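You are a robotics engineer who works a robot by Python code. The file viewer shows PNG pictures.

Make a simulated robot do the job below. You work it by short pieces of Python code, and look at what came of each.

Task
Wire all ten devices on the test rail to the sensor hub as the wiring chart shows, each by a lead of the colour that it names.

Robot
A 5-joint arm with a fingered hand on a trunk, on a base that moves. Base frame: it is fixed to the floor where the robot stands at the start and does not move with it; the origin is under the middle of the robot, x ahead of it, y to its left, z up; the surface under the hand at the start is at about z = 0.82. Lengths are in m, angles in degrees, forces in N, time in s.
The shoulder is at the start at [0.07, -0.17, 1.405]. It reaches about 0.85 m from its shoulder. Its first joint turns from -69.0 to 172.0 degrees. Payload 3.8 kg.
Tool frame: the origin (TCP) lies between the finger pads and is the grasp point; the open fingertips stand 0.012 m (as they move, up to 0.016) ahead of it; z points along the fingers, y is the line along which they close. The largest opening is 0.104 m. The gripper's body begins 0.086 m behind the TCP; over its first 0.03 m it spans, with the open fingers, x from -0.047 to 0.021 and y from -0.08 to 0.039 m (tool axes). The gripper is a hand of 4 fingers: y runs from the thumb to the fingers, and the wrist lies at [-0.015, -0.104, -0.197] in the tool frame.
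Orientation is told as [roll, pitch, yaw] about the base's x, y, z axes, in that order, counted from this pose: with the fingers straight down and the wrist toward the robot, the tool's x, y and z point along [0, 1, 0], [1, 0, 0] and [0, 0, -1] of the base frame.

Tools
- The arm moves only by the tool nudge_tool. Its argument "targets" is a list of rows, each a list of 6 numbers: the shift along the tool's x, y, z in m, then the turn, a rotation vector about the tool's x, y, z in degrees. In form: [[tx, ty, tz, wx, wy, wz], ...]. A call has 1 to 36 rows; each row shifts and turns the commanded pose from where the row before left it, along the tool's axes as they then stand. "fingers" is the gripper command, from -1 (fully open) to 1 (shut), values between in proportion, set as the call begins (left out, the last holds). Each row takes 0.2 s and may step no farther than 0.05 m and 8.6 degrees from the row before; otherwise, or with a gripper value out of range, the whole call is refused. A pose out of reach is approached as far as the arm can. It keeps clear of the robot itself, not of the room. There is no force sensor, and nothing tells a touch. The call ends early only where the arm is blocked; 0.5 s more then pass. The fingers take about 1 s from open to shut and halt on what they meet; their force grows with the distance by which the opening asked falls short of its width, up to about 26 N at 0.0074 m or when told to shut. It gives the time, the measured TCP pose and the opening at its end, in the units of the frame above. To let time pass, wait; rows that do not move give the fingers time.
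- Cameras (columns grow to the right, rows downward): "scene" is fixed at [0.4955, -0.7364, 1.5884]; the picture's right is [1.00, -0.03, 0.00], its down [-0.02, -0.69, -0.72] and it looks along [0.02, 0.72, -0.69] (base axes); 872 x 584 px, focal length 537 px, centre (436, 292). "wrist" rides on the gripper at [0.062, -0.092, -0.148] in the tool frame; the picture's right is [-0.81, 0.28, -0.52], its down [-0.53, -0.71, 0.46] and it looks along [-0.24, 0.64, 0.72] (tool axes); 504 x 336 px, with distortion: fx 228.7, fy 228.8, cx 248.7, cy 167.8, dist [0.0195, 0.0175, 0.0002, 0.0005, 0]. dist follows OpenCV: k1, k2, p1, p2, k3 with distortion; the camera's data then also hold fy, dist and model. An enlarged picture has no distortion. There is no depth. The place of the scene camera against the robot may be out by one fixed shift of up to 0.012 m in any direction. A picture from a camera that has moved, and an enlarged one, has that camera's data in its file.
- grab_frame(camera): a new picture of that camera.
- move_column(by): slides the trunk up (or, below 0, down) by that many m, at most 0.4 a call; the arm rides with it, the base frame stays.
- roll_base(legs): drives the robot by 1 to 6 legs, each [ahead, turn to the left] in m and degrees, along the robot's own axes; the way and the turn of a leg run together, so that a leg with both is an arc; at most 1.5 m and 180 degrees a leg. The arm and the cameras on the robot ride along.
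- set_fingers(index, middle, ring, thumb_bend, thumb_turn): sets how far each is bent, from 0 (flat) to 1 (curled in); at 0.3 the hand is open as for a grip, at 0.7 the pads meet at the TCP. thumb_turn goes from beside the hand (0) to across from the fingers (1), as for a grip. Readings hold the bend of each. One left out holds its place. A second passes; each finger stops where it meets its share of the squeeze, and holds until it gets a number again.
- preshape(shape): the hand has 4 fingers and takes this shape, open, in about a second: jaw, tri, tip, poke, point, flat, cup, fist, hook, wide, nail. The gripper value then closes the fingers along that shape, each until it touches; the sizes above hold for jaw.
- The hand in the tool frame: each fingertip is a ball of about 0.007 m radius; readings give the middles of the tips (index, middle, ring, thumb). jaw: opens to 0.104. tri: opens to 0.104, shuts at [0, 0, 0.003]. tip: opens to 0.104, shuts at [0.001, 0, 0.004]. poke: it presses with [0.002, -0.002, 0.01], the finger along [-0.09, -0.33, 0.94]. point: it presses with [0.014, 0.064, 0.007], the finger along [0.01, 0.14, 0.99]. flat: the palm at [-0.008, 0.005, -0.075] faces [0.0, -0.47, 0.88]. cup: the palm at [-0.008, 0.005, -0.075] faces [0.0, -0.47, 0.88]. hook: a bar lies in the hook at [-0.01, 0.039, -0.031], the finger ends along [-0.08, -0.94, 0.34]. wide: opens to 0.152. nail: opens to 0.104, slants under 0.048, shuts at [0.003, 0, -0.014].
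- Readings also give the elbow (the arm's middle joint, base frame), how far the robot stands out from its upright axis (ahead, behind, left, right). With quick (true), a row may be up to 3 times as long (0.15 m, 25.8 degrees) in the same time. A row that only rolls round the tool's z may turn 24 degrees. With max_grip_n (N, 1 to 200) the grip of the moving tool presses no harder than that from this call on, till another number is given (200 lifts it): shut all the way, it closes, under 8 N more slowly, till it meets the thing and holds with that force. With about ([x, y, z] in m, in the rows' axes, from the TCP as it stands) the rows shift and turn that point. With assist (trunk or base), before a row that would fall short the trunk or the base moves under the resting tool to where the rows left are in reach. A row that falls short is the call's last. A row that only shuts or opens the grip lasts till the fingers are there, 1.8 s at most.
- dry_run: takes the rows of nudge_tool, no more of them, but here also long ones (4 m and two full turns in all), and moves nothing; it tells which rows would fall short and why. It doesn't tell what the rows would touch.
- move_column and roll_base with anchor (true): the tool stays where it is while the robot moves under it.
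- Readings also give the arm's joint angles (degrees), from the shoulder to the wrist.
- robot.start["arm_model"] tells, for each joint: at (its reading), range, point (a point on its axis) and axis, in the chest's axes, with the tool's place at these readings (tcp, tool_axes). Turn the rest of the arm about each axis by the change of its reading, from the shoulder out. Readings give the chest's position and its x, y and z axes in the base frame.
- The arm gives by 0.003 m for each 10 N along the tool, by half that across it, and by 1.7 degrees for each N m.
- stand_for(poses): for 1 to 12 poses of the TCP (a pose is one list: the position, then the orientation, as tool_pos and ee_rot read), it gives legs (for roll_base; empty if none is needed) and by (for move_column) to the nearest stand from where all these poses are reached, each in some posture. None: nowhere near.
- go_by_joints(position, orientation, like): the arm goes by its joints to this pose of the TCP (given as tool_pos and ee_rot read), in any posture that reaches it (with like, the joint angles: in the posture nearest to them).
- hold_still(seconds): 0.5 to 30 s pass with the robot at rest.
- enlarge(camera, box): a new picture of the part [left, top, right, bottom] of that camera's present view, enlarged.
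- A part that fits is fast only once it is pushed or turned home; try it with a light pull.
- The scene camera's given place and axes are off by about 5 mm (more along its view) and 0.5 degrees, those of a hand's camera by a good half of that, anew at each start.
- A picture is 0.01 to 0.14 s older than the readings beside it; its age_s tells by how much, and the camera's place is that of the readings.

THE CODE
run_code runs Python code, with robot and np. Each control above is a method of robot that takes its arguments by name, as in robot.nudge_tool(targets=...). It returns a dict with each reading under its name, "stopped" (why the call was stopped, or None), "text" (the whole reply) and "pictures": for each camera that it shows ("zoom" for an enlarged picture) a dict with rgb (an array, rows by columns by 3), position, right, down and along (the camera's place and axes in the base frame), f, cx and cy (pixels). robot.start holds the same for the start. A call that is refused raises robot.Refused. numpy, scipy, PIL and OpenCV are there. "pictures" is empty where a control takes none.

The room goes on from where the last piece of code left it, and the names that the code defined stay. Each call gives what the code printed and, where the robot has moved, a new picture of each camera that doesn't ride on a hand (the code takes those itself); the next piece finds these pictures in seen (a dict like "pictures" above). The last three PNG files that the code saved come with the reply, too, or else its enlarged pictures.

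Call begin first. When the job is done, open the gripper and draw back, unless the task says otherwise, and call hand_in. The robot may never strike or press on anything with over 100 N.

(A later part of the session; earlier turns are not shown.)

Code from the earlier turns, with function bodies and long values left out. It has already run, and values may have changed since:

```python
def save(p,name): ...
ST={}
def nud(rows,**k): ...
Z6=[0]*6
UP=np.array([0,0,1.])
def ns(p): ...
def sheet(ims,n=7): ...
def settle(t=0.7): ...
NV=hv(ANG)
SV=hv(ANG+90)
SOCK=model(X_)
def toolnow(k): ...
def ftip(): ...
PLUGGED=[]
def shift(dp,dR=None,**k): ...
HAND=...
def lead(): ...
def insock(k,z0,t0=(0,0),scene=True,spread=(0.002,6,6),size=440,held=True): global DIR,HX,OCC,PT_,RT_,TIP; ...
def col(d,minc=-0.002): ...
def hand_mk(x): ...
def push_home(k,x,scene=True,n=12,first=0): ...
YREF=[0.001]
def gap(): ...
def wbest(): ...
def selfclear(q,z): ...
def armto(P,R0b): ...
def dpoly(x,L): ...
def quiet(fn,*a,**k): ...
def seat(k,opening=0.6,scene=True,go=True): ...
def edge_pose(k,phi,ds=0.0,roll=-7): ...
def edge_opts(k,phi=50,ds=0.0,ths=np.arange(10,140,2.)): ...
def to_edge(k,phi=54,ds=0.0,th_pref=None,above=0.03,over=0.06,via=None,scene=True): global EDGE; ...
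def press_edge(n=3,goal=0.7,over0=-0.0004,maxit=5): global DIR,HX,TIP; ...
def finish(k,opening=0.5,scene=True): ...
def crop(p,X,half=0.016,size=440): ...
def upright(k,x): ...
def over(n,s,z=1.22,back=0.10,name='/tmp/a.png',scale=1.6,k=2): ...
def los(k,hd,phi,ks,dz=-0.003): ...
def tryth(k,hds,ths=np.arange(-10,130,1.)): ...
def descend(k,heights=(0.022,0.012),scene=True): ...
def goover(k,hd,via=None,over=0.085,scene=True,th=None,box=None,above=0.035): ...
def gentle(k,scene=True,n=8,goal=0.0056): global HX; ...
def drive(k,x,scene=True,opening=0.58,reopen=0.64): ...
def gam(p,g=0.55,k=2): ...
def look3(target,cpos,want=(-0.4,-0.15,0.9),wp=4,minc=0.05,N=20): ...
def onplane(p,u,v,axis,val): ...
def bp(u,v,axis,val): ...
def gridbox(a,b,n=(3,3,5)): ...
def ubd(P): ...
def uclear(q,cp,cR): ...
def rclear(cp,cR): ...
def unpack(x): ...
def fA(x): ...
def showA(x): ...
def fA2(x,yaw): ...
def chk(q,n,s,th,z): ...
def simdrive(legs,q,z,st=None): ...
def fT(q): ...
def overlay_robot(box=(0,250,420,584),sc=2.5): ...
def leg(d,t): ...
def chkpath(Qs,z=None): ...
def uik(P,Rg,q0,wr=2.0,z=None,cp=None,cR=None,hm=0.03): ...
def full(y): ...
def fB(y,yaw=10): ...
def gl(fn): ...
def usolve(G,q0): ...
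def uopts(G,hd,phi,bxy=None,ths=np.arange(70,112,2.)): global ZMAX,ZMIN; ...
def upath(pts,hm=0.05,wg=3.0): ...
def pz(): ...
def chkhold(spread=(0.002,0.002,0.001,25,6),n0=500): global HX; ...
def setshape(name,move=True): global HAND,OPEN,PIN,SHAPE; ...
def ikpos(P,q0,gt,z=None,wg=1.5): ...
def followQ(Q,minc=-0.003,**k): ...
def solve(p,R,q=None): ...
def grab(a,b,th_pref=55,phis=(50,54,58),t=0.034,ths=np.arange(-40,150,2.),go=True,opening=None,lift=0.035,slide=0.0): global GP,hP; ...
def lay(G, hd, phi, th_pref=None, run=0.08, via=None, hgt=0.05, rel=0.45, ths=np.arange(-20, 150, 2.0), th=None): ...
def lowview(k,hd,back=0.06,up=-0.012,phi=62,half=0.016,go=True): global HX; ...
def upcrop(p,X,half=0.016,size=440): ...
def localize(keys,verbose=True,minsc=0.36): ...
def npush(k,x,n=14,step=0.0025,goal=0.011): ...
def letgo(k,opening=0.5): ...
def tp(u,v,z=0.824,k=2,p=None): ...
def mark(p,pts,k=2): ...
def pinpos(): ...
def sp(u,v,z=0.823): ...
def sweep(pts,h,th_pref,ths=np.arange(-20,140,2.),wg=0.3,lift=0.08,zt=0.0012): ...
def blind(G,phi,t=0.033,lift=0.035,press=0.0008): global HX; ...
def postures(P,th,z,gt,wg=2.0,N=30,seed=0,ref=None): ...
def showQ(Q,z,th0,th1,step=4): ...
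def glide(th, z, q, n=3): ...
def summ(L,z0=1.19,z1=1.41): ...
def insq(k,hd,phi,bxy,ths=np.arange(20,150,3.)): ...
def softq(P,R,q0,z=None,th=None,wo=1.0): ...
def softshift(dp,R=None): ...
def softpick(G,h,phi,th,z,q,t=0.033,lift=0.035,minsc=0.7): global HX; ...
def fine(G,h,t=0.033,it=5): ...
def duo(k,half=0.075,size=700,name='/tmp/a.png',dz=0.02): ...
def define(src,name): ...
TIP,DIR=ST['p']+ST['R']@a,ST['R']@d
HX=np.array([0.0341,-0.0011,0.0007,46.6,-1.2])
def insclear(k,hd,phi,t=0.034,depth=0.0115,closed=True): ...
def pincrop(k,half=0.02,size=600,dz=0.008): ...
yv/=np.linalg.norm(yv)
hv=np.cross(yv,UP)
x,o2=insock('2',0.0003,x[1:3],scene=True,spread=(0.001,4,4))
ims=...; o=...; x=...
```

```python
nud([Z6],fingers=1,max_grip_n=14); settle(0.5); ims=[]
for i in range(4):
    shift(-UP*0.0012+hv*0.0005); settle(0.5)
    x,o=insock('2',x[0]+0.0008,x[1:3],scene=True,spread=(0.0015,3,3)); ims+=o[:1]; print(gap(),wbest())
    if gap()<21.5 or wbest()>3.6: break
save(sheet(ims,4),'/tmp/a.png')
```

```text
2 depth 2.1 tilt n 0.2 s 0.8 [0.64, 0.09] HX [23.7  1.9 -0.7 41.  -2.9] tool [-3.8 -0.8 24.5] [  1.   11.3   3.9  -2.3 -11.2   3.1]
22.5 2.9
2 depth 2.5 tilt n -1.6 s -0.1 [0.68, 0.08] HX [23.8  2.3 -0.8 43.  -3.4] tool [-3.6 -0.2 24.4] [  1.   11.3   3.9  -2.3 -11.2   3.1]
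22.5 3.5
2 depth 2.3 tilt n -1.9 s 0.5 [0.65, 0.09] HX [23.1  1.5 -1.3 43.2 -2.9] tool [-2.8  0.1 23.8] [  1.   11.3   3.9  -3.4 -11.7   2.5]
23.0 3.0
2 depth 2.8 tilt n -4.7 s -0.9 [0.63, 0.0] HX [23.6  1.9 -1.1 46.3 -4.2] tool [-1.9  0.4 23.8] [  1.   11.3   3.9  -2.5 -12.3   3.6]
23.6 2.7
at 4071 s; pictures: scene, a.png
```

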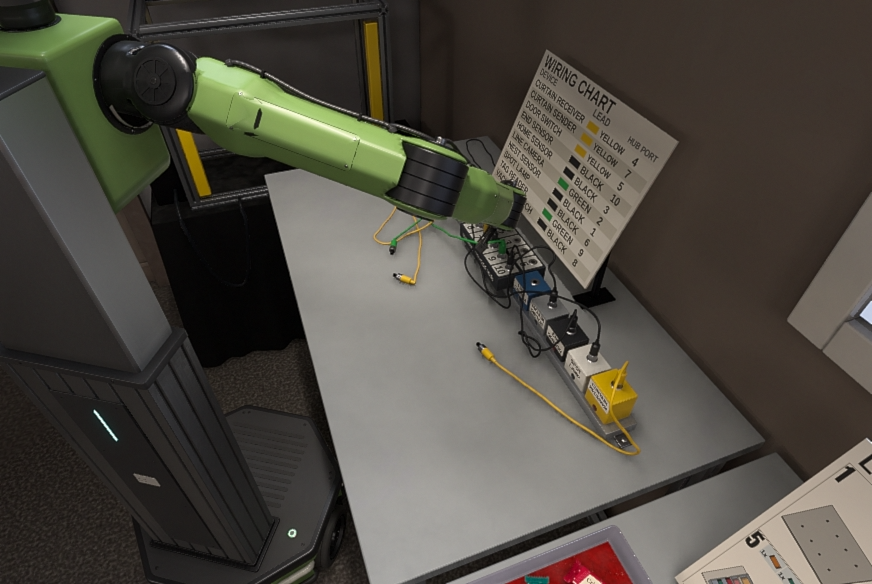

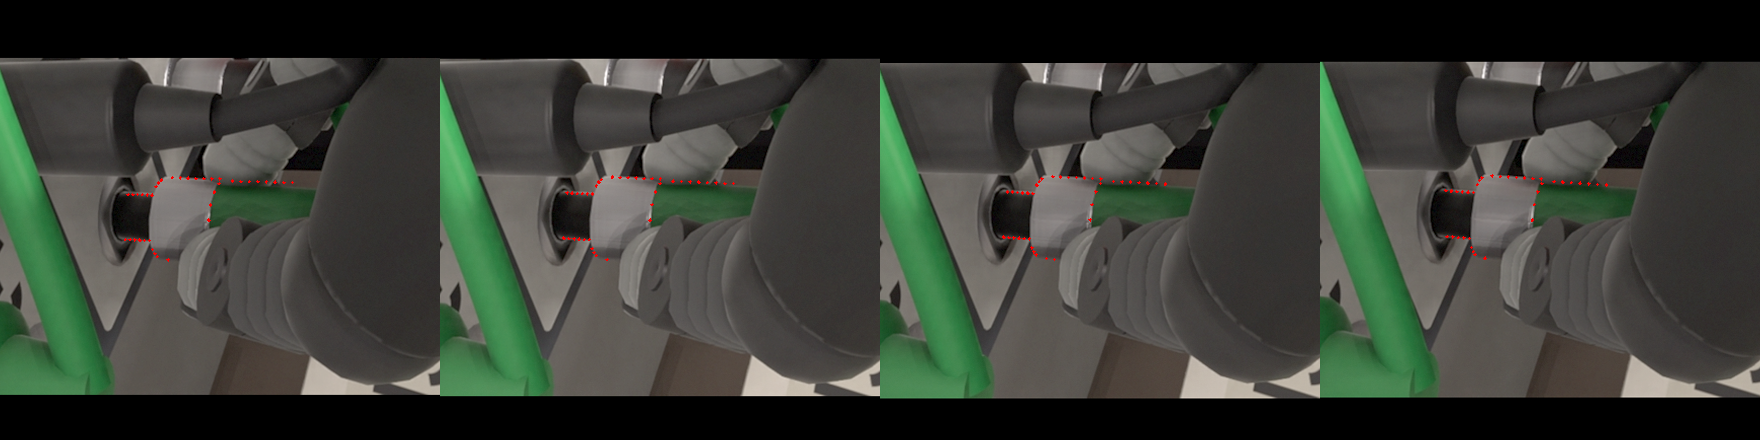

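```python
nud([Z6],fingers=1,max_grip_n=20); settle(0.5); ims=[]
print(np.round(ns(lead()),2))
shift(np.r_[DIR[:2],0]*0.02); settle(0.5); x,o=insock('2',x[0]+0.0004,(0,0),scene=True,spread=(0.0015,4,4)); ims+=o[:1]; print(gap(),wbest())
for i in range(3):
    if gap()<21.5 or wbest()>3.8: break
    shift(-UP*0.0015-0.0008*lead()*[1,1,0]+np.clip(np.r_[DIR[:2],0]*0.015,-0.0008,0.0008)); settle(0.5)
    x,o=insock('2',x[0]+0.0008,x[1:3],scene=True,spread=(0.0018,3,3)); ims+=o[:1]; print(gap(),wbest())
save(sheet(ims,4),'/tmp/a.png')
```

```text
[0.2  0.71 1.  ]
2 depth 2.8 tilt n -6.0 s -1.3 [0.66, 0.0] HX [23.9  2.6 -0.9 47.7 -4.2] tool [-2.   0.3 24.1] [  1.   10.3   3.8  -1.5 -11.3   3.5]
21.6 3.2
2 depth 2.5 tilt n -3.4 s -1.5 [0.64, 0.01] HX [23.4  2.6 -0.8 45.2 -5. ] tool [-3.   0.2 24. ] [  1.   10.3   3.8  -3.3 -11.5   1.7]
21.8 2.8
2 depth 3.3 tilt n -3.3 s -1.8 [0.6, 0.01] HX [23.7  3.7 -0.2 45.3 -5.3] tool [-4.1 -0.4 23.6] [  1.   10.3   3.8  -3.3 -11.5   1.7]
21.8 3.2
2 depth 3.6 tilt n -2.7 s -1.1 [0.58, 0.0] HX [23.8  3.9 -0.1 44.5 -4.8] tool [-4.6 -0.8 23.3] [  1.   10.3   3.8  -3.3 -11.5   1.7]
21.8 3.2
at 4078 s; pictures: scene, a.png
```

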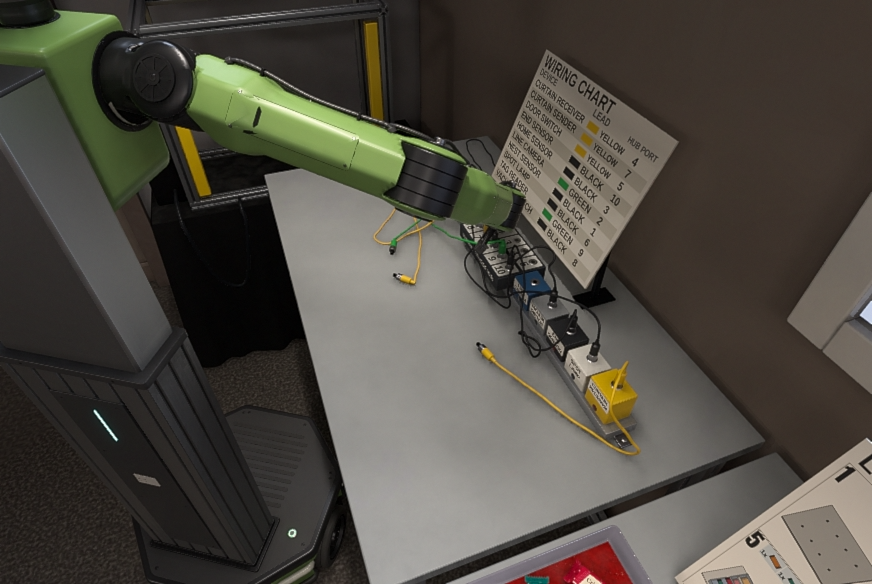

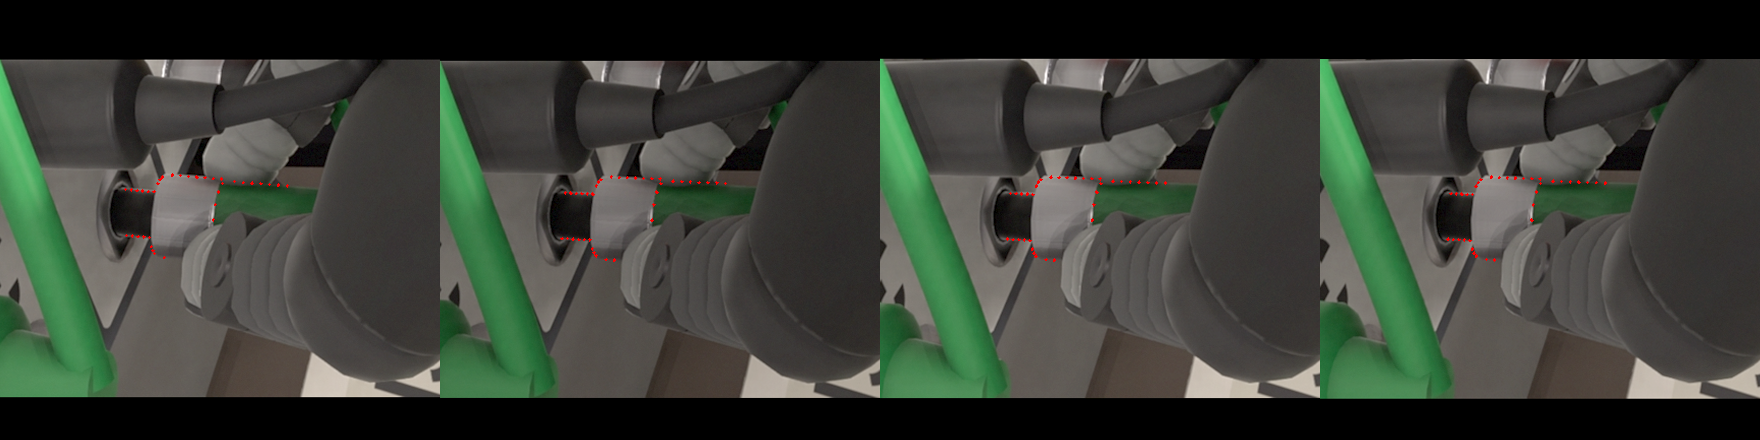

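```python
pt,Rt=toolnow('2')
for i,h in enumerate(HAND):
    P=pt+Rt@h[:3]; print(i,h[3],[ (k,np.round(ns(P-SOCK[k])*1000)) for k in ('6','7','8','9') if np.linalg.norm((P-SOCK[k])[:2])<h[3]+0.012])
duo('8',half=0.06,size=850,dz=0.04)
```

```text
0 0.0075 []
1 0.0085 []
2 0.01 []
3 0.011 []
4 0.012 [('6', array([  1., -23.,  69.])), ('7', array([ 1., 15., 69.]))]
5 0.011 []
6 0.011 []
7 0.013 []
8 0.016 [('8', array([  9., -14.,  67.])), ('9', array([ 9., 24., 67.]))]
9 0.018 [('8', array([ -6., -16.,  82.])), ('9', array([-6., 22., 82.]))]
10 0.011 []
11 0.009 []
12 0.011 []
13 0.009 []
14 0.019 [('7', array([ 10.,   7., 106.]))]
15 0.02 [('7', array([-11.,   4.,  87.]))]
16 0.034 [('7', array([-12., -36., 116.])), ('8', array([-12.,   2., 116.])), ('9', array([-12.,  40., 116.]))]
17 0.038 [('9', array([-21., -10., 136.]))]
18 0.022 []
19 0.048 []
at 4078 s; pictures: a.png
```

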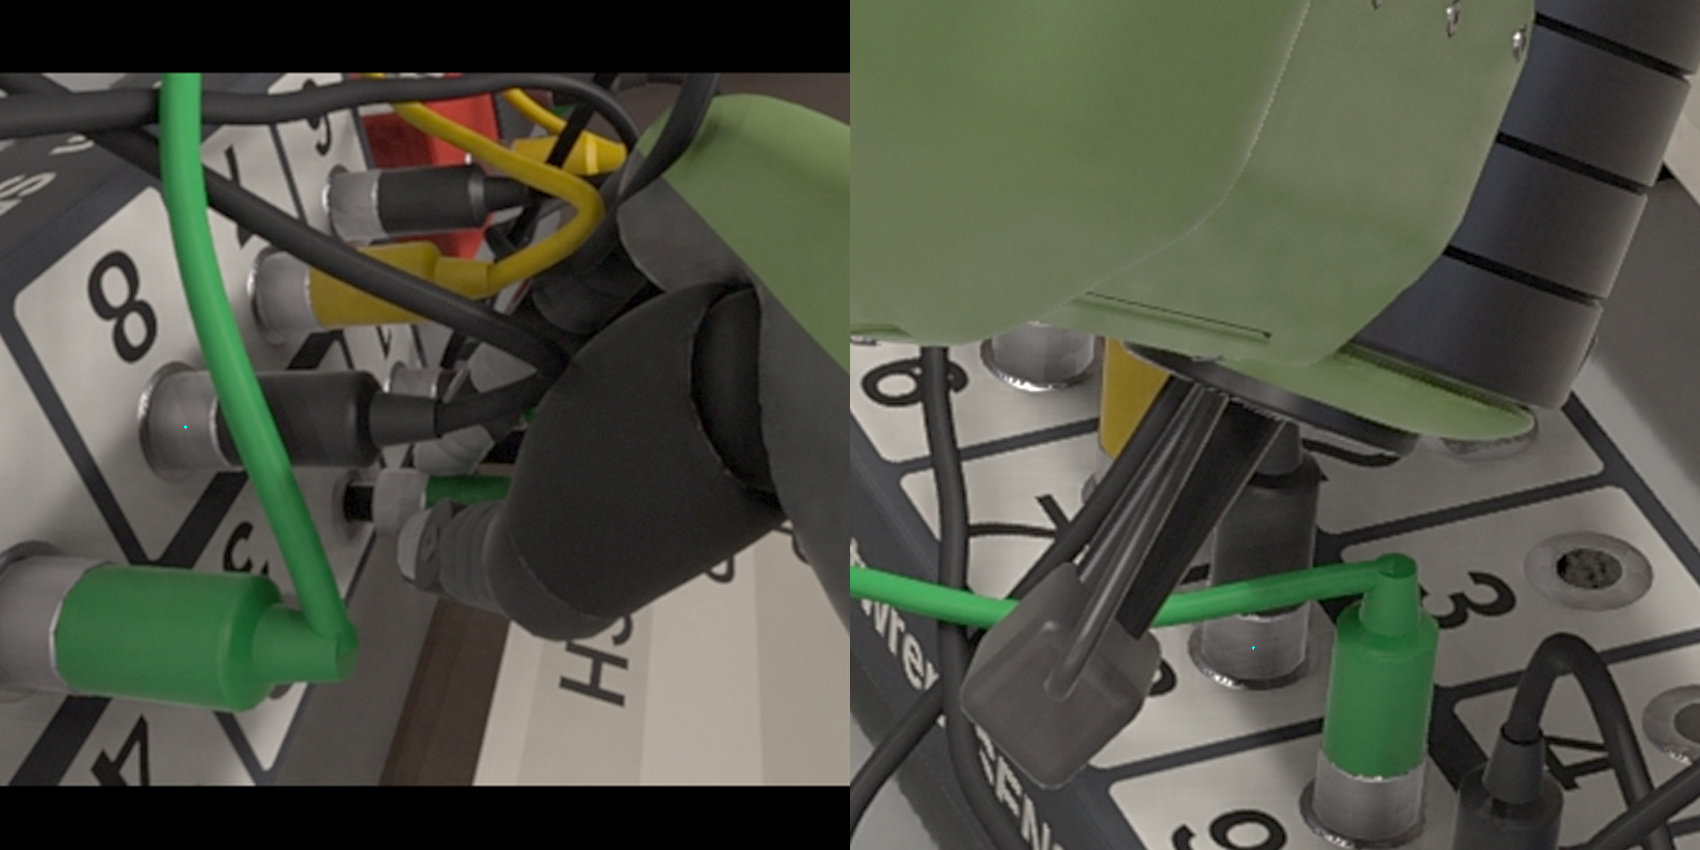

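```python
ims=[]
for i in range(4):
    if gap()<20.5 or wbest()>4.2: break
    shift(-UP*0.0018-0.0009*lead()*[1,1,0]+hv*0.0004+np.clip(np.r_[DIR[:2],0]*0.008,-0.0005,0.0005)); settle(0.5)
    x,o=insock('2',x[0]+0.0008,x[1:3],scene=True,spread=(0.0018,3,3)); ims+=o[:1]; print(gap(),wbest())
save(sheet(ims,4),'/tmp/a.png')
```

```text
2 depth 4.3 tilt n -1.8 s -1.1 [0.56, 0.01] HX [23.9  4.   0.1 43.7 -5. ] tool [-5.  -1.  22.6] [  1.   10.3   3.8  -3.3 -11.5   1.7]
21.8 3.1
2 depth 5.1 tilt n -4.1 s 0.0 [0.5, 0.01] HX [23.8  4.   0.  45.9 -3.3] tool [-4.3 -1.5 21.9] [  1.   10.3   3.8  -3.3 -11.5   1.7]
21.8 3.2
2 depth 4.8 tilt n -1.5 s 1.2 [0.5, 0.01] HX [23.7  3.6  0.1 43.1 -2.7] tool [-4.9 -2.  21.9] [  1.   10.3   3.8  -3.3 -11.5   1.7]
21.8 2.7
2 depth 4.8 tilt n -1.5 s 2.2 [0.49, 0.01] HX [23.6  3.4  0.  43.  -1.8] tool [-4.6 -2.2 21.8] [  1.   10.3   3.8  -3.3 -11.5   1.7]
21.8 2.6
at 4084 s; pictures: scene, a.png
```

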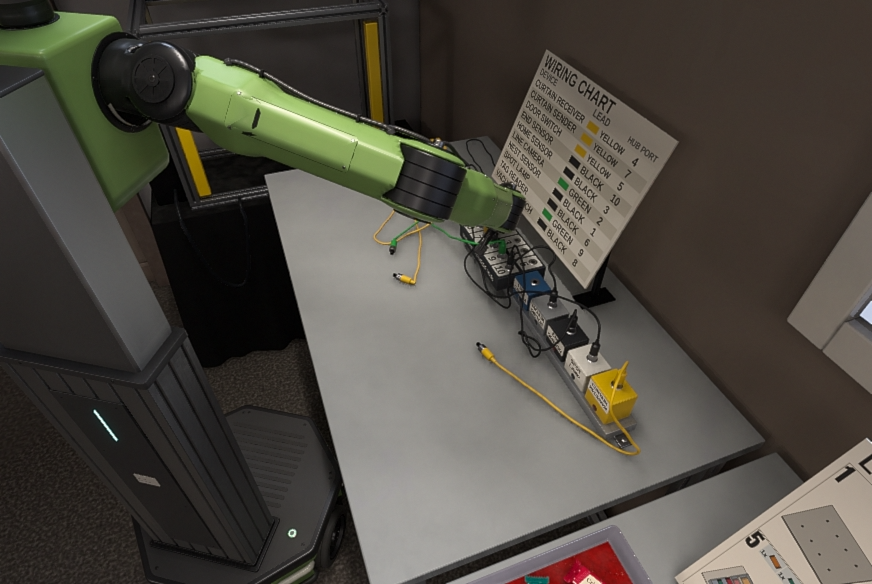

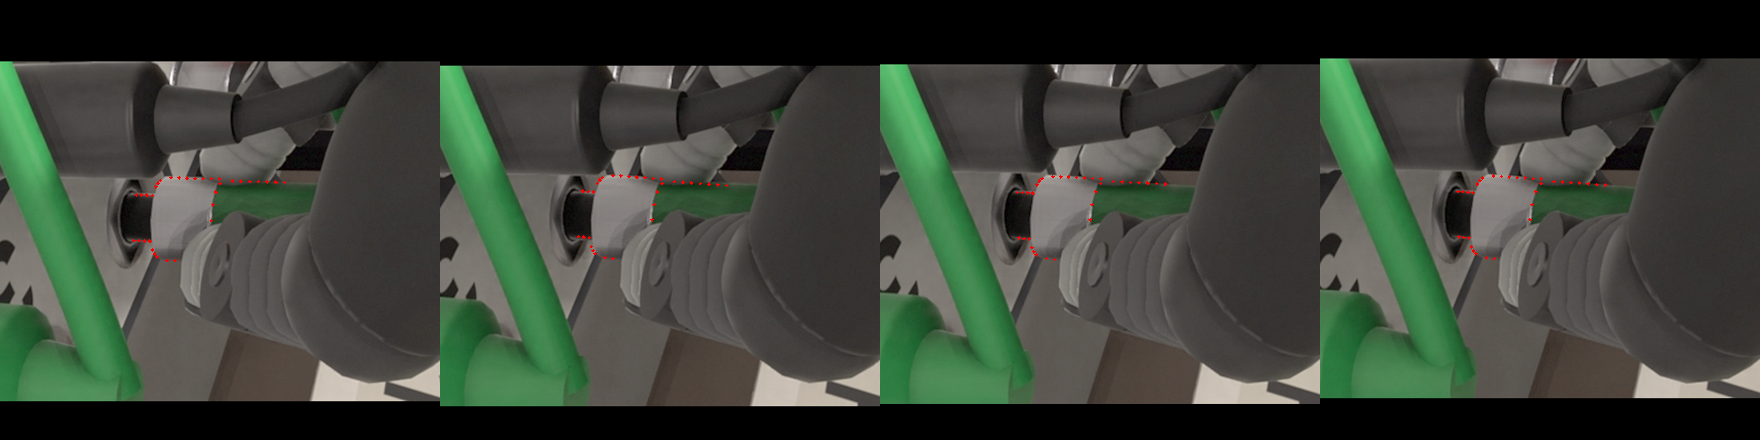

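```python
for i in range(3):
    shift(UP*0.003+0.0014*lead()*[1,1,0]); settle(0.5); pt,Rt=toolnow('2'); print(np.round(ns(pt-SOCK['2'])*1000,1),ftip())
    if pt[2]-SOCK['2'][2]>0.0228: break
nud([Z6]*3,fingers=0.64); settle(0.5)
x,o=insock('2',x[0],x[1:3],scene=True,spread=(0.002,5,5)); save(sheet(o,2),'/tmp/a.png')
```

```text
[-3.3 -2.6 22.8] [  1.   10.3   3.8  -0.7 -10.9   3.1]
[-2.3 -2.8 23.7] [  1.   10.3   3.8   0.1 -11.4   3.4]
2 depth 3.9 tilt n -2.8 s 5.3 [0.75, 0.0] HX [25.8  1.1  1.5 43.7  1.8] tool [-1.4 -4.5 24.6] [  0.3  17.4   3.5   0.5 -18.    2.6]
at 4089 s; pictures: scene, a.png
```

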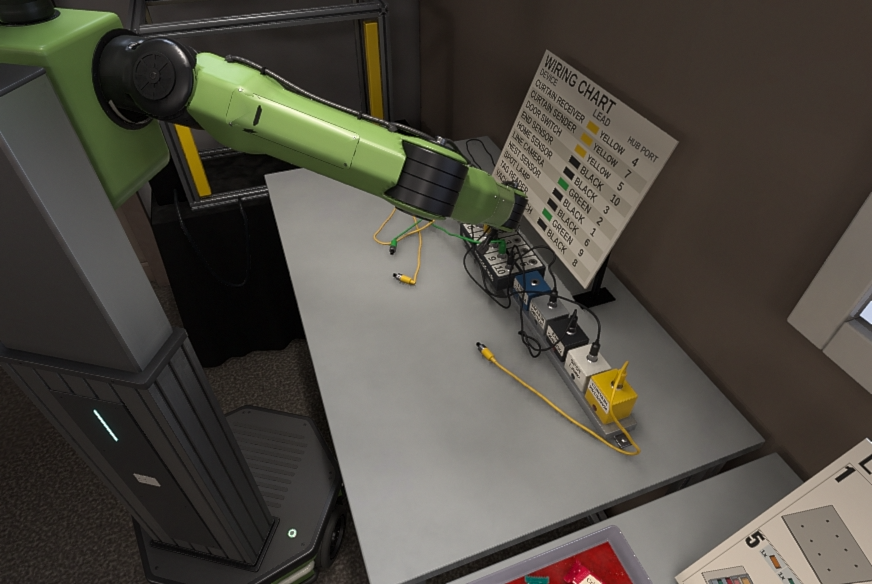

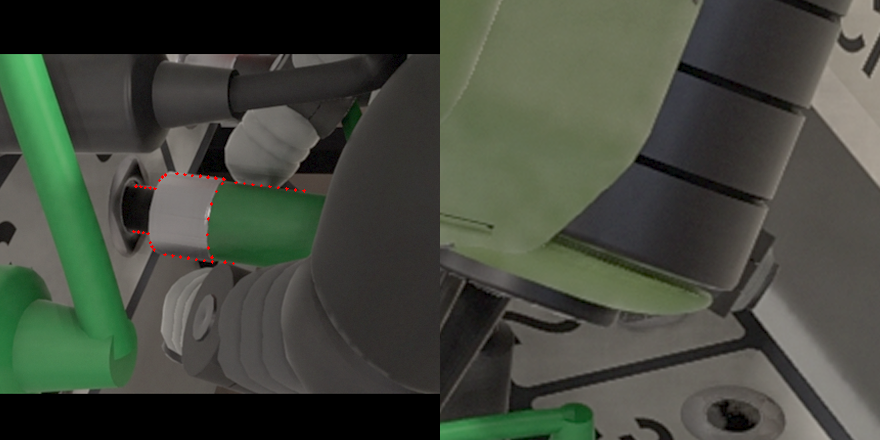

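```python
def openfit(k,t=0.034,w=0.0,y=0.0,n=3):
    global x
    for i in range(n):
        pt,Rt=PT_,RT_; d=DIR; hx=np.array([t,w,y,HX[3],HX[4]]); a,dt=hand_mk(hx); dp=TIP-(pt+Rt@a); print(' shift',np.round(ns(dp)*1000,1))
        if np.linalg.norm(dp)<0.0011: break
        shift(dp*(1 if np.linalg.norm(dp)>0.003 else 0.8)); settle(0.5); x,o=insock(k,x[0],x[1:3],scene=True,spread=(0.0015,4,4)); save(sheet(o,2),'/tmp/a.png')
openfit('2',t=0.0335,w=0.0,n=2)
```

```text
shift [1.1 1.  7.7]
2 depth 3.8 tilt n -3.0 s 5.2 [0.99, 0.14] HX [32.6  0.   0.4 44.1  1.7] tool [-0.2 -3.9 31.6] [  0.   15.7   4.1   0.5 -18.    2.6]
 shift [-0.   0.3  0.9]
at 4091 s; pictures: scene, a.png
```

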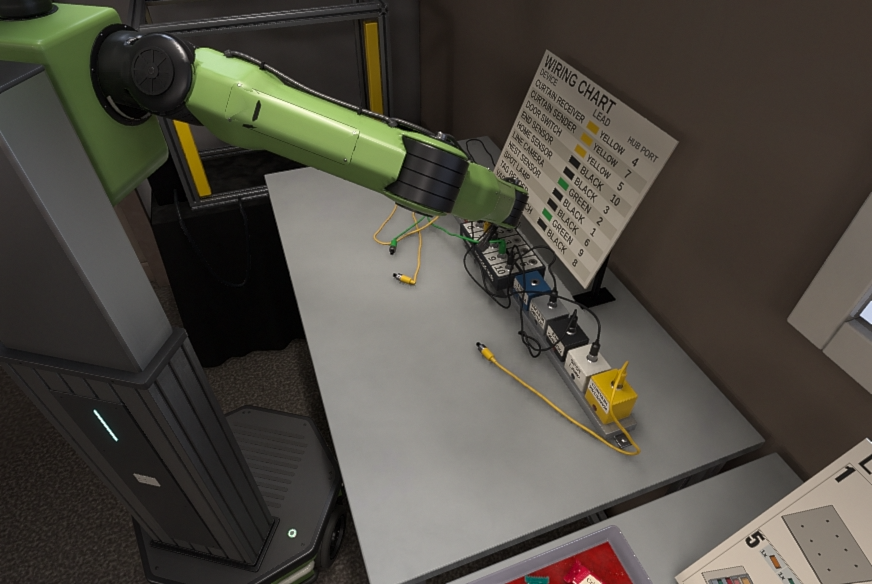

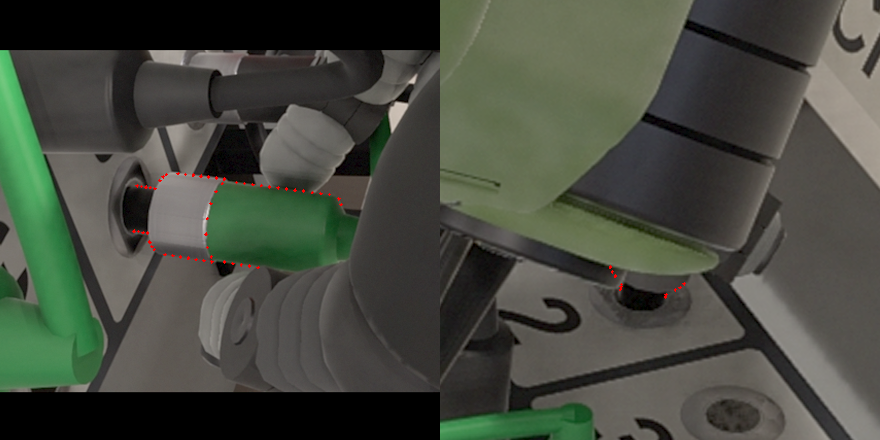

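```python
shift(UP*0.002+SV*0.0012); settle(0.5); nud([Z6],fingers=1,max_grip_n=200); settle(0.5)
x,o=insock('2',x[0],(-2,3),scene=True,spread=(0.0015,4,4)); save(sheet(o,2),'/tmp/a.png'); print(gap(),wbest())
```

```text
2 depth 3.7 tilt n -3.0 s 3.4 [0.85, 0.19] HX [34.3 -0.4 -0.1 44.4 -0. ] tool [ 0.2 -2.5 33.5] [  0.4  11.3   4.3  -0.4 -10.1   2.4]
21.4 0.6
at 4094 s; pictures: scene, a.png
```

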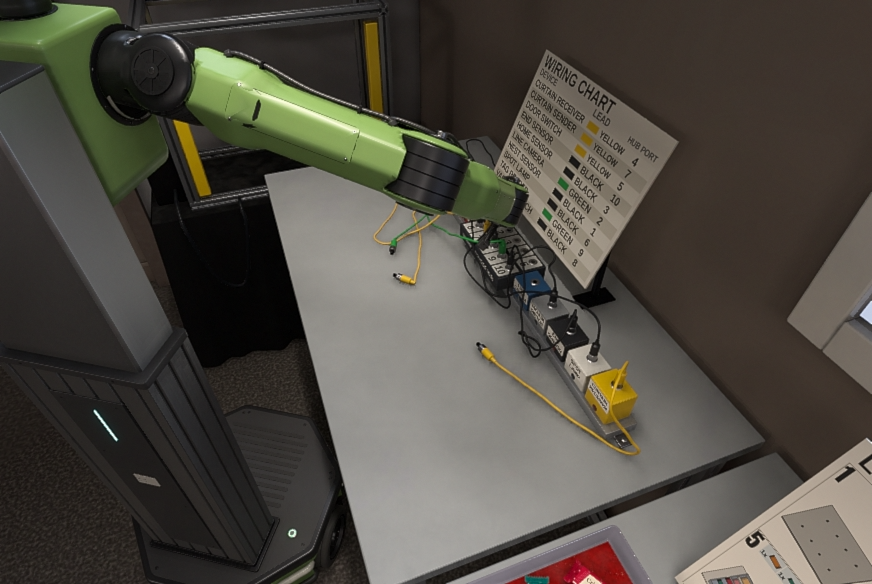

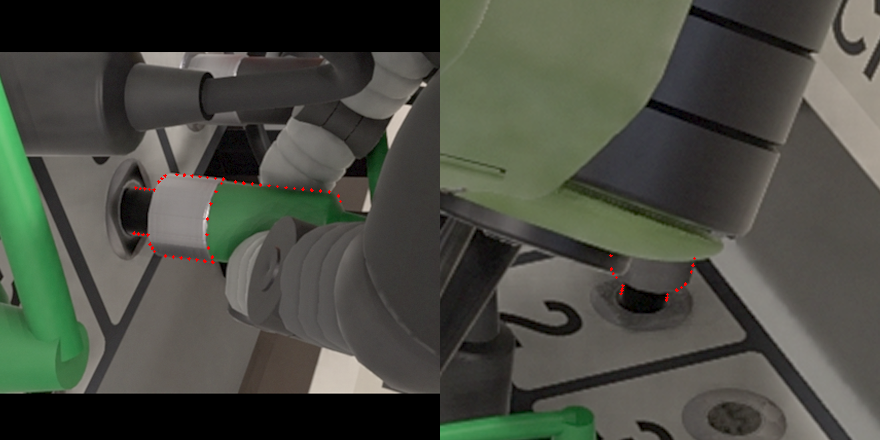

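```python
import datetime; print(gap(), ftip(), np.round(x,4), np.round(HX,4), PLUGGED)
x,o=insock('2',x[0],x[1:3],scene=True,spread=(0.0015,3,3)); save(sheet(o,2),'/tmp/a.png')
```

```text
21.4 [  0.4  11.3   4.3  -0.4 -10.1   2.4] [ 0.0037 -3.02    3.4064  0.     -0.    ] [ 0.0343 -0.0004 -0.0001 44.3734 -0.0347] ['10', 'ES', '6', '7', '8', '9', 'TR', 'CR', 'VS', 'SL', 'DS', 'NS', '1']
2 depth 4.8 tilt n -5.9 s 0.5 [0.85, 0.15] HX [35.4  1.6  1.1 47.7 -2.3] tool [ 0.2 -2.5 33.5] [  0.4  11.3   4.3  -0.4 -10.1   2.4]
at 4094 s; pictures: a.png
```

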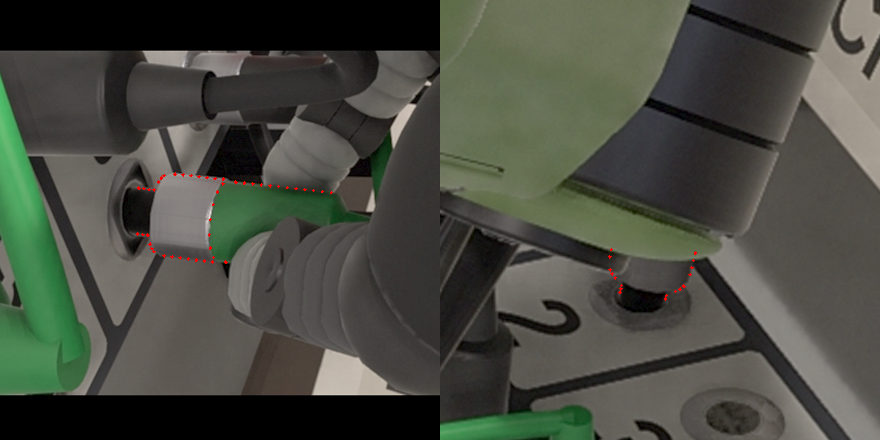

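```python
shift(-NV*0.0018+SV*0.0012); settle(0.5); x,o=insock('2',0.0043,(-1.5,0.5),scene=True,spread=(0.0015,3,3))
YREF[0]=0.0006; x,o=push_home('2',x,n=6); save(sheet(o,2),'/tmp/a.png'); print(gap(),wbest())
```

```text
2 depth 3.9 tilt n -1.5 s 1.9 [0.83, 0.2] HX [34.5  0.2  0.1 43.3 -1.8] tool [-1.1 -1.8 33.5] [  0.4  11.3   4.3  -0.4 -10.1   2.4]
2 depth 4.3 tilt n -1.2 s -0.9 [0.81, 0.19] HX [34.1  1.6  1.2 43.7 -4.7] tool [-2.5 -1.6 32.7] [ 0.7 13.2  3.6 -0.7 -9.5  2. ]
2 depth 5.4 tilt n -2.4 s -3.5 [0.82, 0.15] HX [33.9  2.7  1.8 45.5 -7. ] tool [-2.9 -1.1 31.7] [ 0.7 13.2  3.6 -1.5 -8.7  1.7]
2 depth 5.8 tilt n -0.3 s -3.2 [0.81, 0.11] HX [33.1  2.8  1.8 43.3 -7.2] tool [-4.1 -1.2 30.3] [ 0.7 13.2  3.6 -2.8 -8.6  2.2]
2 depth 6.4 tilt n -0.3 s -2.3 [0.77, 0.07] HX [33.   3.2  2.1 43.1 -6.5] tool [-4.5 -2.1 29.6] [ 0.7 13.2  3.6 -2.8 -8.6  2.2]
2 depth 6.5 tilt n -1.2 s -2.5 [0.77, 0.07] HX [33.1  3.5  2.2 44.1 -6.5] tool [-4.2 -2.2 29.6] [ 0.7 13.2  3.6 -2.8 -8.6  2.2]
2 depth 7.8 tilt n -3.5 s -4.8 [0.69, 0.08] HX [33.6  5.2  3.5 47.1 -7.9] tool [-4.5 -2.8 29.2] [ 0.7 13.2  3.6 -2.8 -8.6  2.2]
21.8 3.7
at 4105 s; pictures: scene, a.png
```

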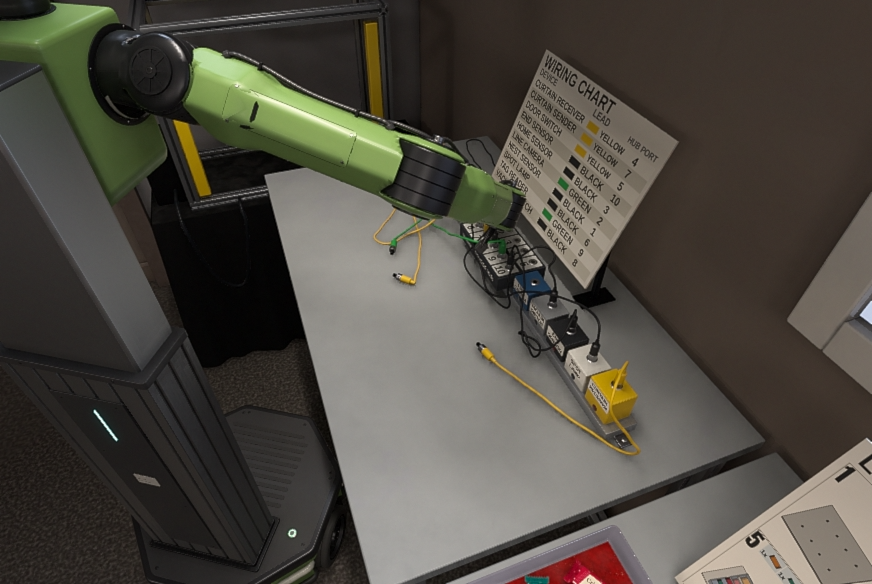

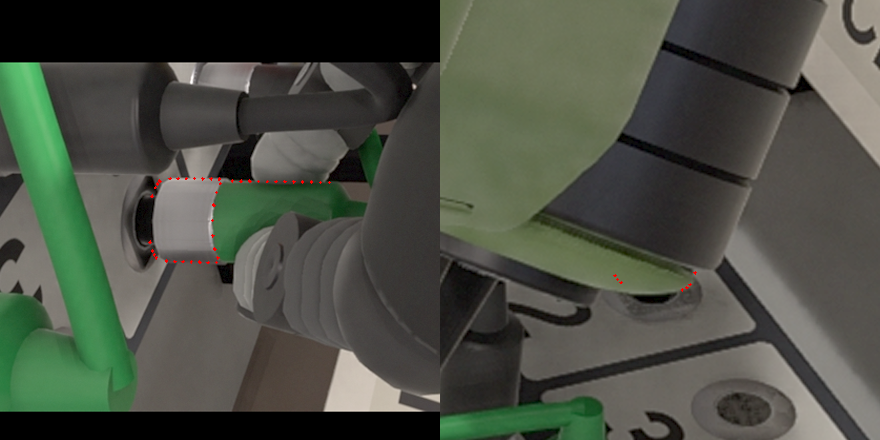

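```python
def hold_push(k,x,n=4,ref=(-0.0022,-0.0008),dz=0.002,lam=0.0006):
    ims=[]; home=0
    for i in range(n):
        e=np.array(ref)-ns(PT_-SOCK[k])[:2]; c=np.clip(0.6*e,-0.0014,0.0014)
        shift(-UP*dz-lam*lead()*[1,1,0]+c[0]*NV+c[1]*SV); settle(0.5)
        x,o=insock(k,x[0]+0.0007,x[1:3]*0.5,scene=True,spread=(0.002,3,3)); ims+=o[:1]; home+=x[0]>0.0107
        if home>=2 or gap()<19.5 or wbest()>4.5: break
    save(sheet(ims,4),'/tmp/a.png'); return x
x=hold_push('2',x,n=4); print(gap(),wbest())
```

```text
2 depth 6.4 tilt n -2.7 s -0.1 [0.79, 0.04] HX [32.6  2.7  1.8 45.4 -3.6] tool [-2.8 -2.8 29.2] [ 0.7 13.2  3.6 -2.7 -8.8  2.7]
2 depth 6.5 tilt n -3.9 s -0.0 [0.78, 0.04] HX [32.5  2.8  1.9 46.5 -3.3] tool [-2.2 -3.  29. ] [ 0.7 13.2  3.6 -3.7 -8.7  1.9]
2 depth 7.3 tilt n -6.7 s -2.3 [0.76, 0.04] HX [32.7  3.7  2.3 49.7 -4.8] tool [-1.8 -2.5 28.6] [ 0.7 13.2  3.6 -3.7 -8.7  1.9]
2 depth 6.7 tilt n -5.4 s -1.4 [0.81, 0.07] HX [32.5  2.6  1.7 48.5 -4.1] tool [-1.3 -2.1 28.8] [ 0.7 13.2  3.6 -3.7 -8.7  1.9]
21.9 3.3
at 4111 s; pictures: scene, a.png
```

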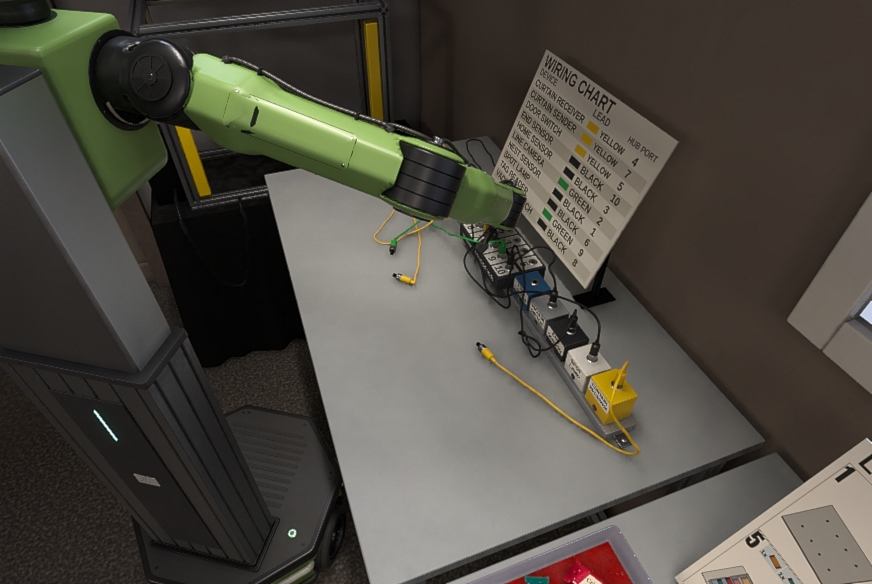

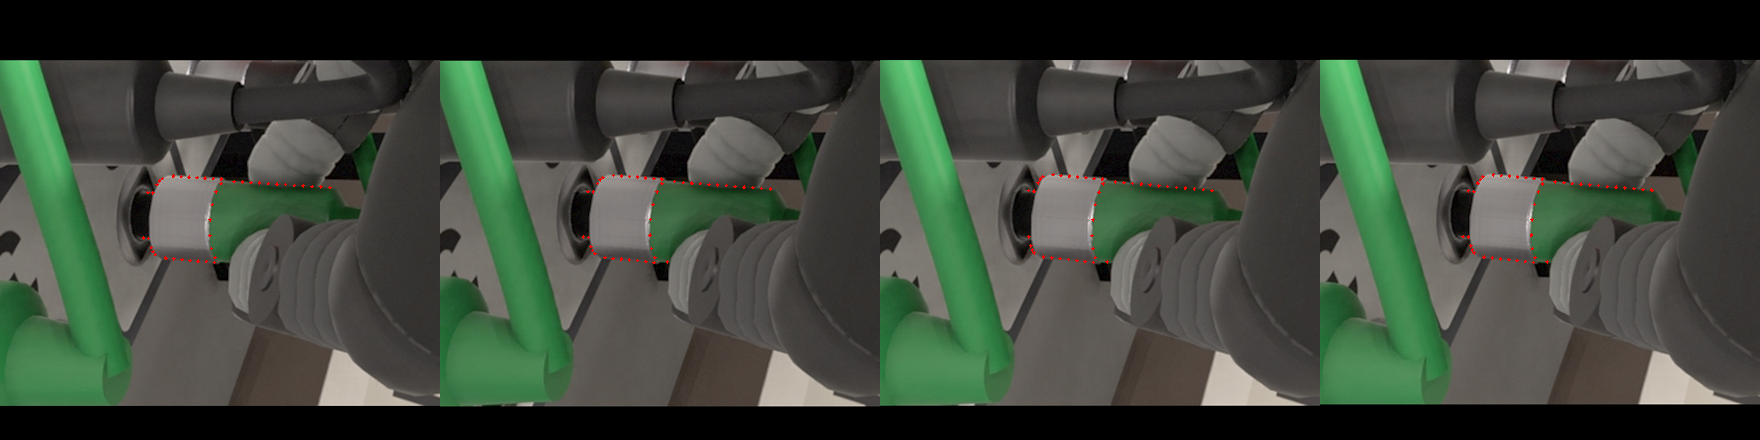

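```python
x=hold_push('2',x,n=3,ref=(-0.0045,-0.0015),lam=0.0007); print(gap(),wbest())
```

```text
2 depth 6.9 tilt n -6.7 s -2.9 [0.75, 0.06] HX [32.6  3.3  2.2 50.  -5.3] tool [-1.3 -2.1 28.8] [ 0.7 13.2  3.6 -1.3 -8.7  2.1]
2 depth 6.8 tilt n -5.7 s -2.0 [0.77, 0.04] HX [32.5  2.6  1.7 49.2 -4.6] tool [-1.3 -1.9 28.7] [ 0.7 13.2  3.6 -1.3 -8.7  2.1]
2 depth 6.9 tilt n -6.1 s -2.3 [0.76, 0.04] HX [32.7  3.   2.  49.8 -4.7] tool [-1.4 -2.1 28.9] [ 0.7 13.2  3.6 -1.3 -8.7  2.1]
21.9 3.4
at 4115 s; pictures: scene, a.png
```

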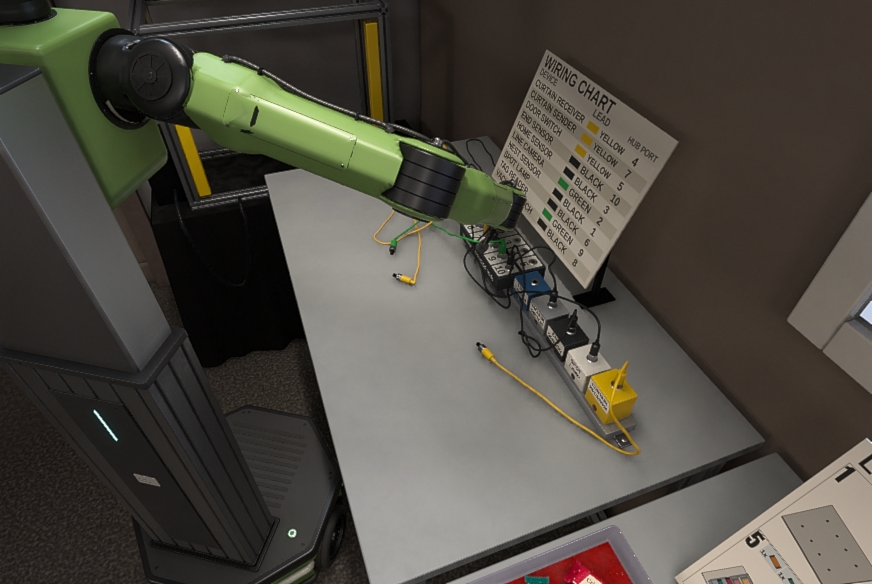

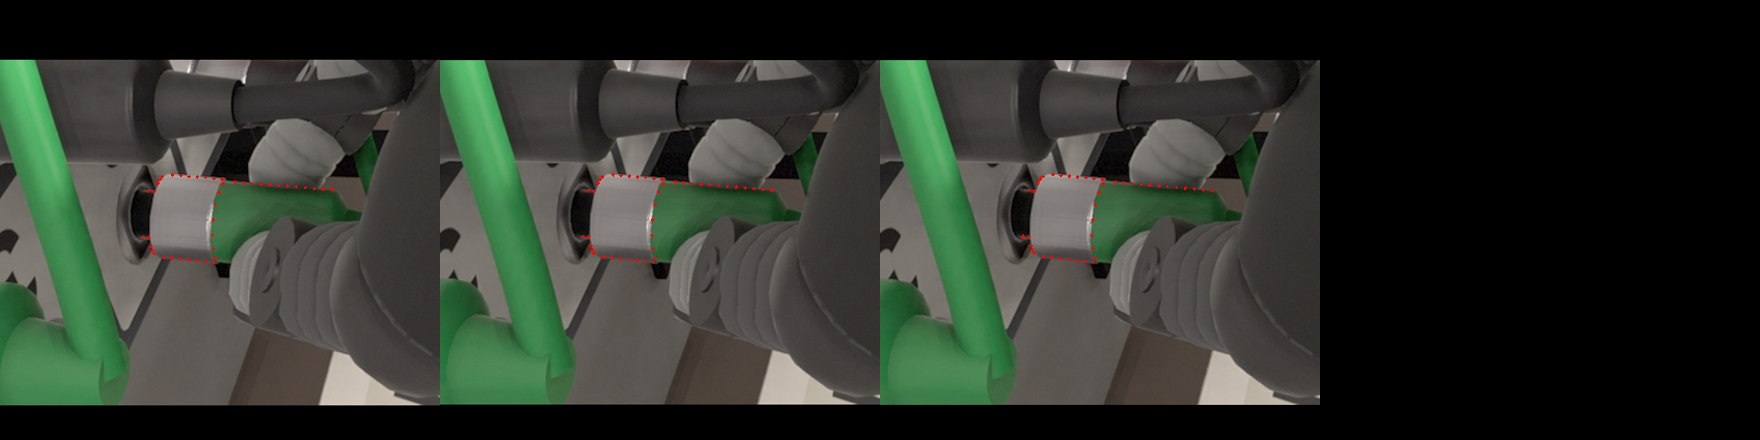

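```python
print({k:(np.round(v,4) if not isinstance(v,(str,dict,list,type(None))) else '') for k,v in ST.items()})
r=robot.hold_still(seconds=0.5); print(r['text'])
duo('8',half=0.075,size=850,dz=0.05)
```

```text
{'r': '', 'p': array([0.6811, 0.2105, 0.9027]), 'R': array([[-0.6472, -0.5139,  0.563 ],
       [-0.3359,  0.8553,  0.3946],
       [-0.6843,  0.0663, -0.7262]]), 'q': array([-33.7,  75.8,  76.4,  17.4,  19.2]), 'cp': array([-0.0028, -0.0606,  1.3018]), 'cR': array([[ 0.2397, -0.9708, -0.0024],
       [ 0.9708,  0.2397, -0.0009],
       [ 0.0015, -0.0021,  1.    ]]), 'th': np.float64(76.1313)}
time: 4115.6
tool_pos: [0.6811, 0.2105, 0.9027]
ee_rot: [-43.3, -3.8, 121.0]
opening: 0.0072
shape: tip
bend: [0.65, 1.0, 1.0, 0.68, 1.0]
fingertips: [[0.0007, 0.0132, 0.0036], [-0.0089, -0.0031, -0.0578], [-0.0252, -0.0052, -0.0647], [-0.0013, -0.0087, 0.0021]]
joint angles: [-33.7, 75.8, 0.0, 76.4, 0.0, 17.4, 19.2]
elbow: [0.4952, -0.1328, 1.2162]
trunk travel left (down, up): [-0.754, 0.186]
robot x, y, heading: [-0.0008, -0.0613, 76.0]
stands out: [0.448, 0.272, 0.309, 0.637]
chest position: [-0.0028, -0.0606, 1.3018]
chest axes: [[0.2397, 0.9708, 0.0015], [-0.9708, 0.2397, -0.0021], [-0.0024, -0.0009, 1.0]]
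at 4116 s; pictures: scene, a.png
```

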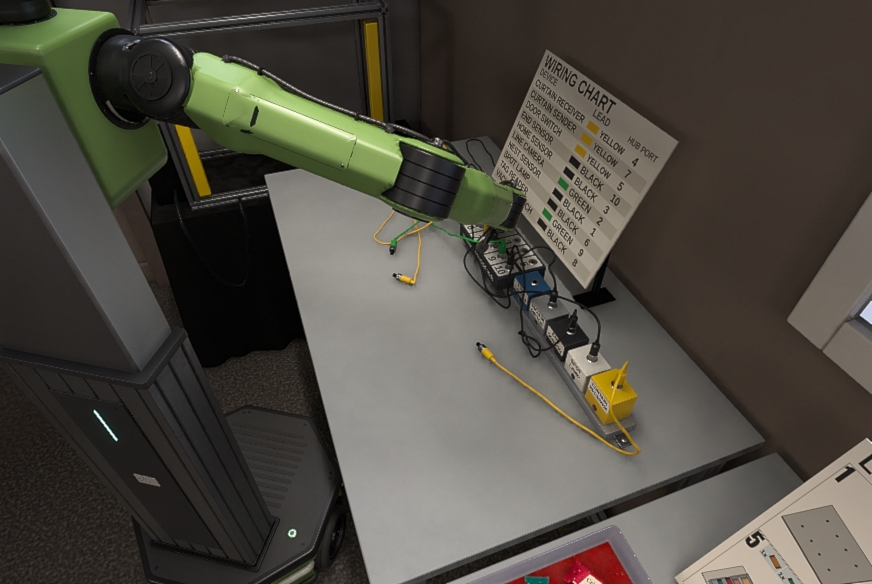

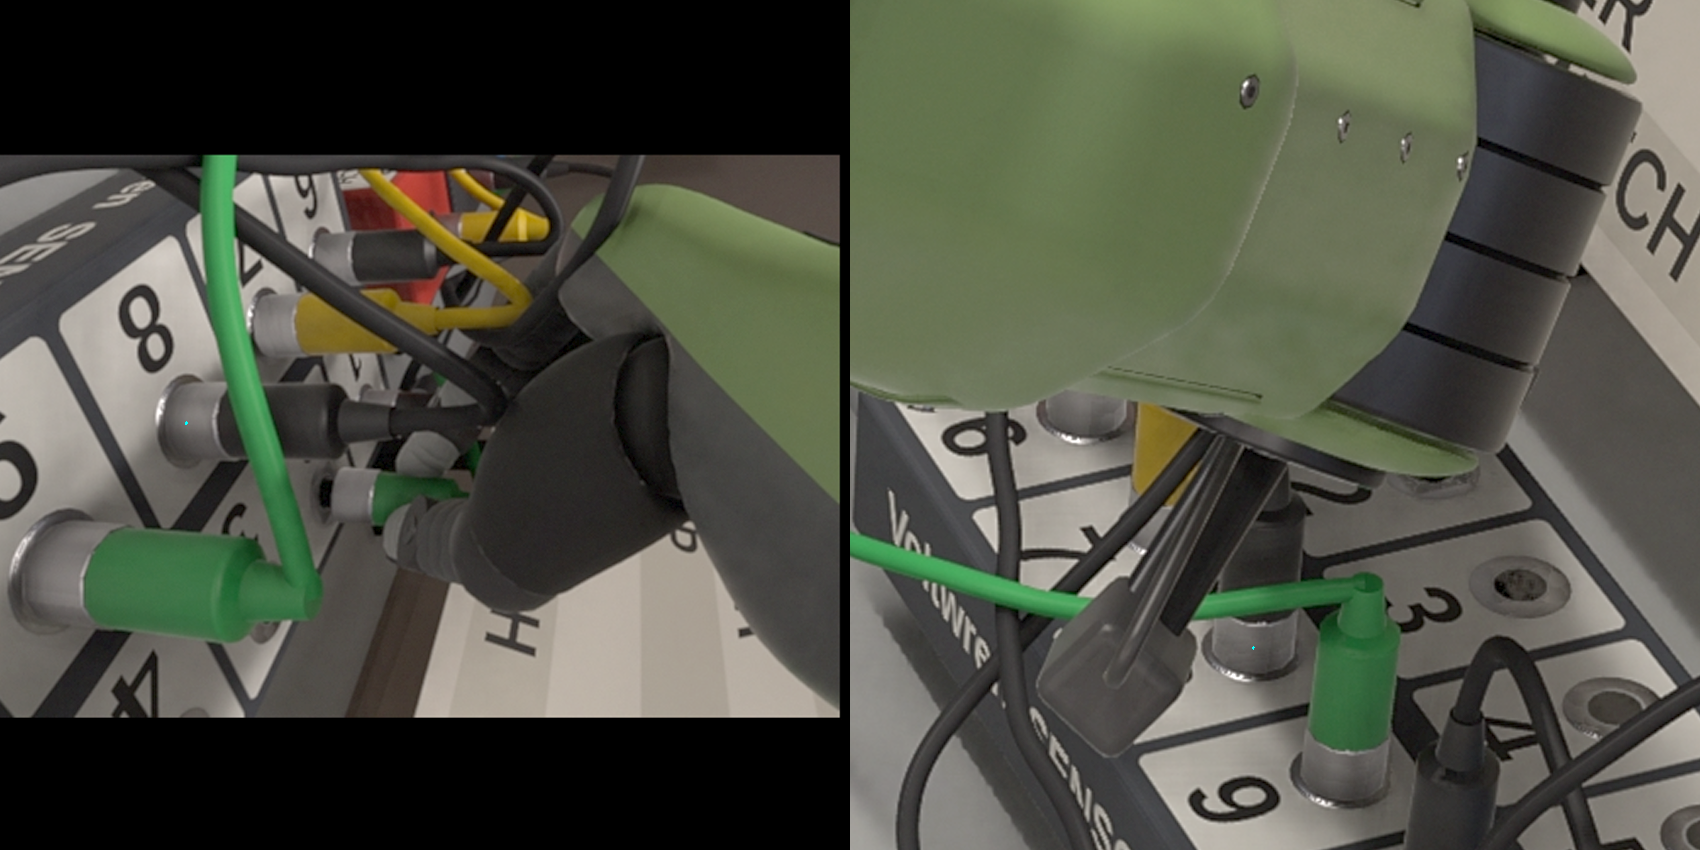

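```python
nud([Z6]*3,fingers=0.62); settle(0.5)
def st(k='2'):
    pt,Rt=toolnow(k); print(np.round(ns(pt-SOCK[k])*1000,1),'chest',np.round(ST['cp'],4),np.round(ST['cR'][:2,2],4),'rot',ST['r']['ee_rot'],ftip())
st()
for i in range(5):
    col(0.005); settle(0.5); st()
    if np.abs(ST['cR'][:2,2]).max()<0.0005: break
x,o=insock('2',0.007,(-2,0),scene=True,spread=(0.002,4,4)); save(sheet(o,2),'/tmp/b.png'); duo('8',half=0.075,size=850,dz=0.05)
```

```text
[ 0.2 -4.1 25.5] chest [ 0.0002 -0.0609  1.3017] [-0.0004 -0.0001] rot [-43.0, -3.6, 120.6] [ -0.1  17.    4.4   0.1 -18.1   2.9]
[ 0.4 -4.9 29.1] chest [ 0.0011 -0.06    1.3065] [0. 0.] rot [-43.3, -3.6, 120.8] [ -0.2  15.6   4.2   0.1 -18.1   2.9]
2 depth 6.5 tilt n -2.2 s 4.2 [1.05, 0.02] HX [33.  -0.8  2.5 44.5  0.9] tool [ 0.4 -4.9 29.1] [ -0.2  15.6   4.2   0.1 -18.1   2.9]
at 4119 s; pictures: scene, b.png, a.png
```

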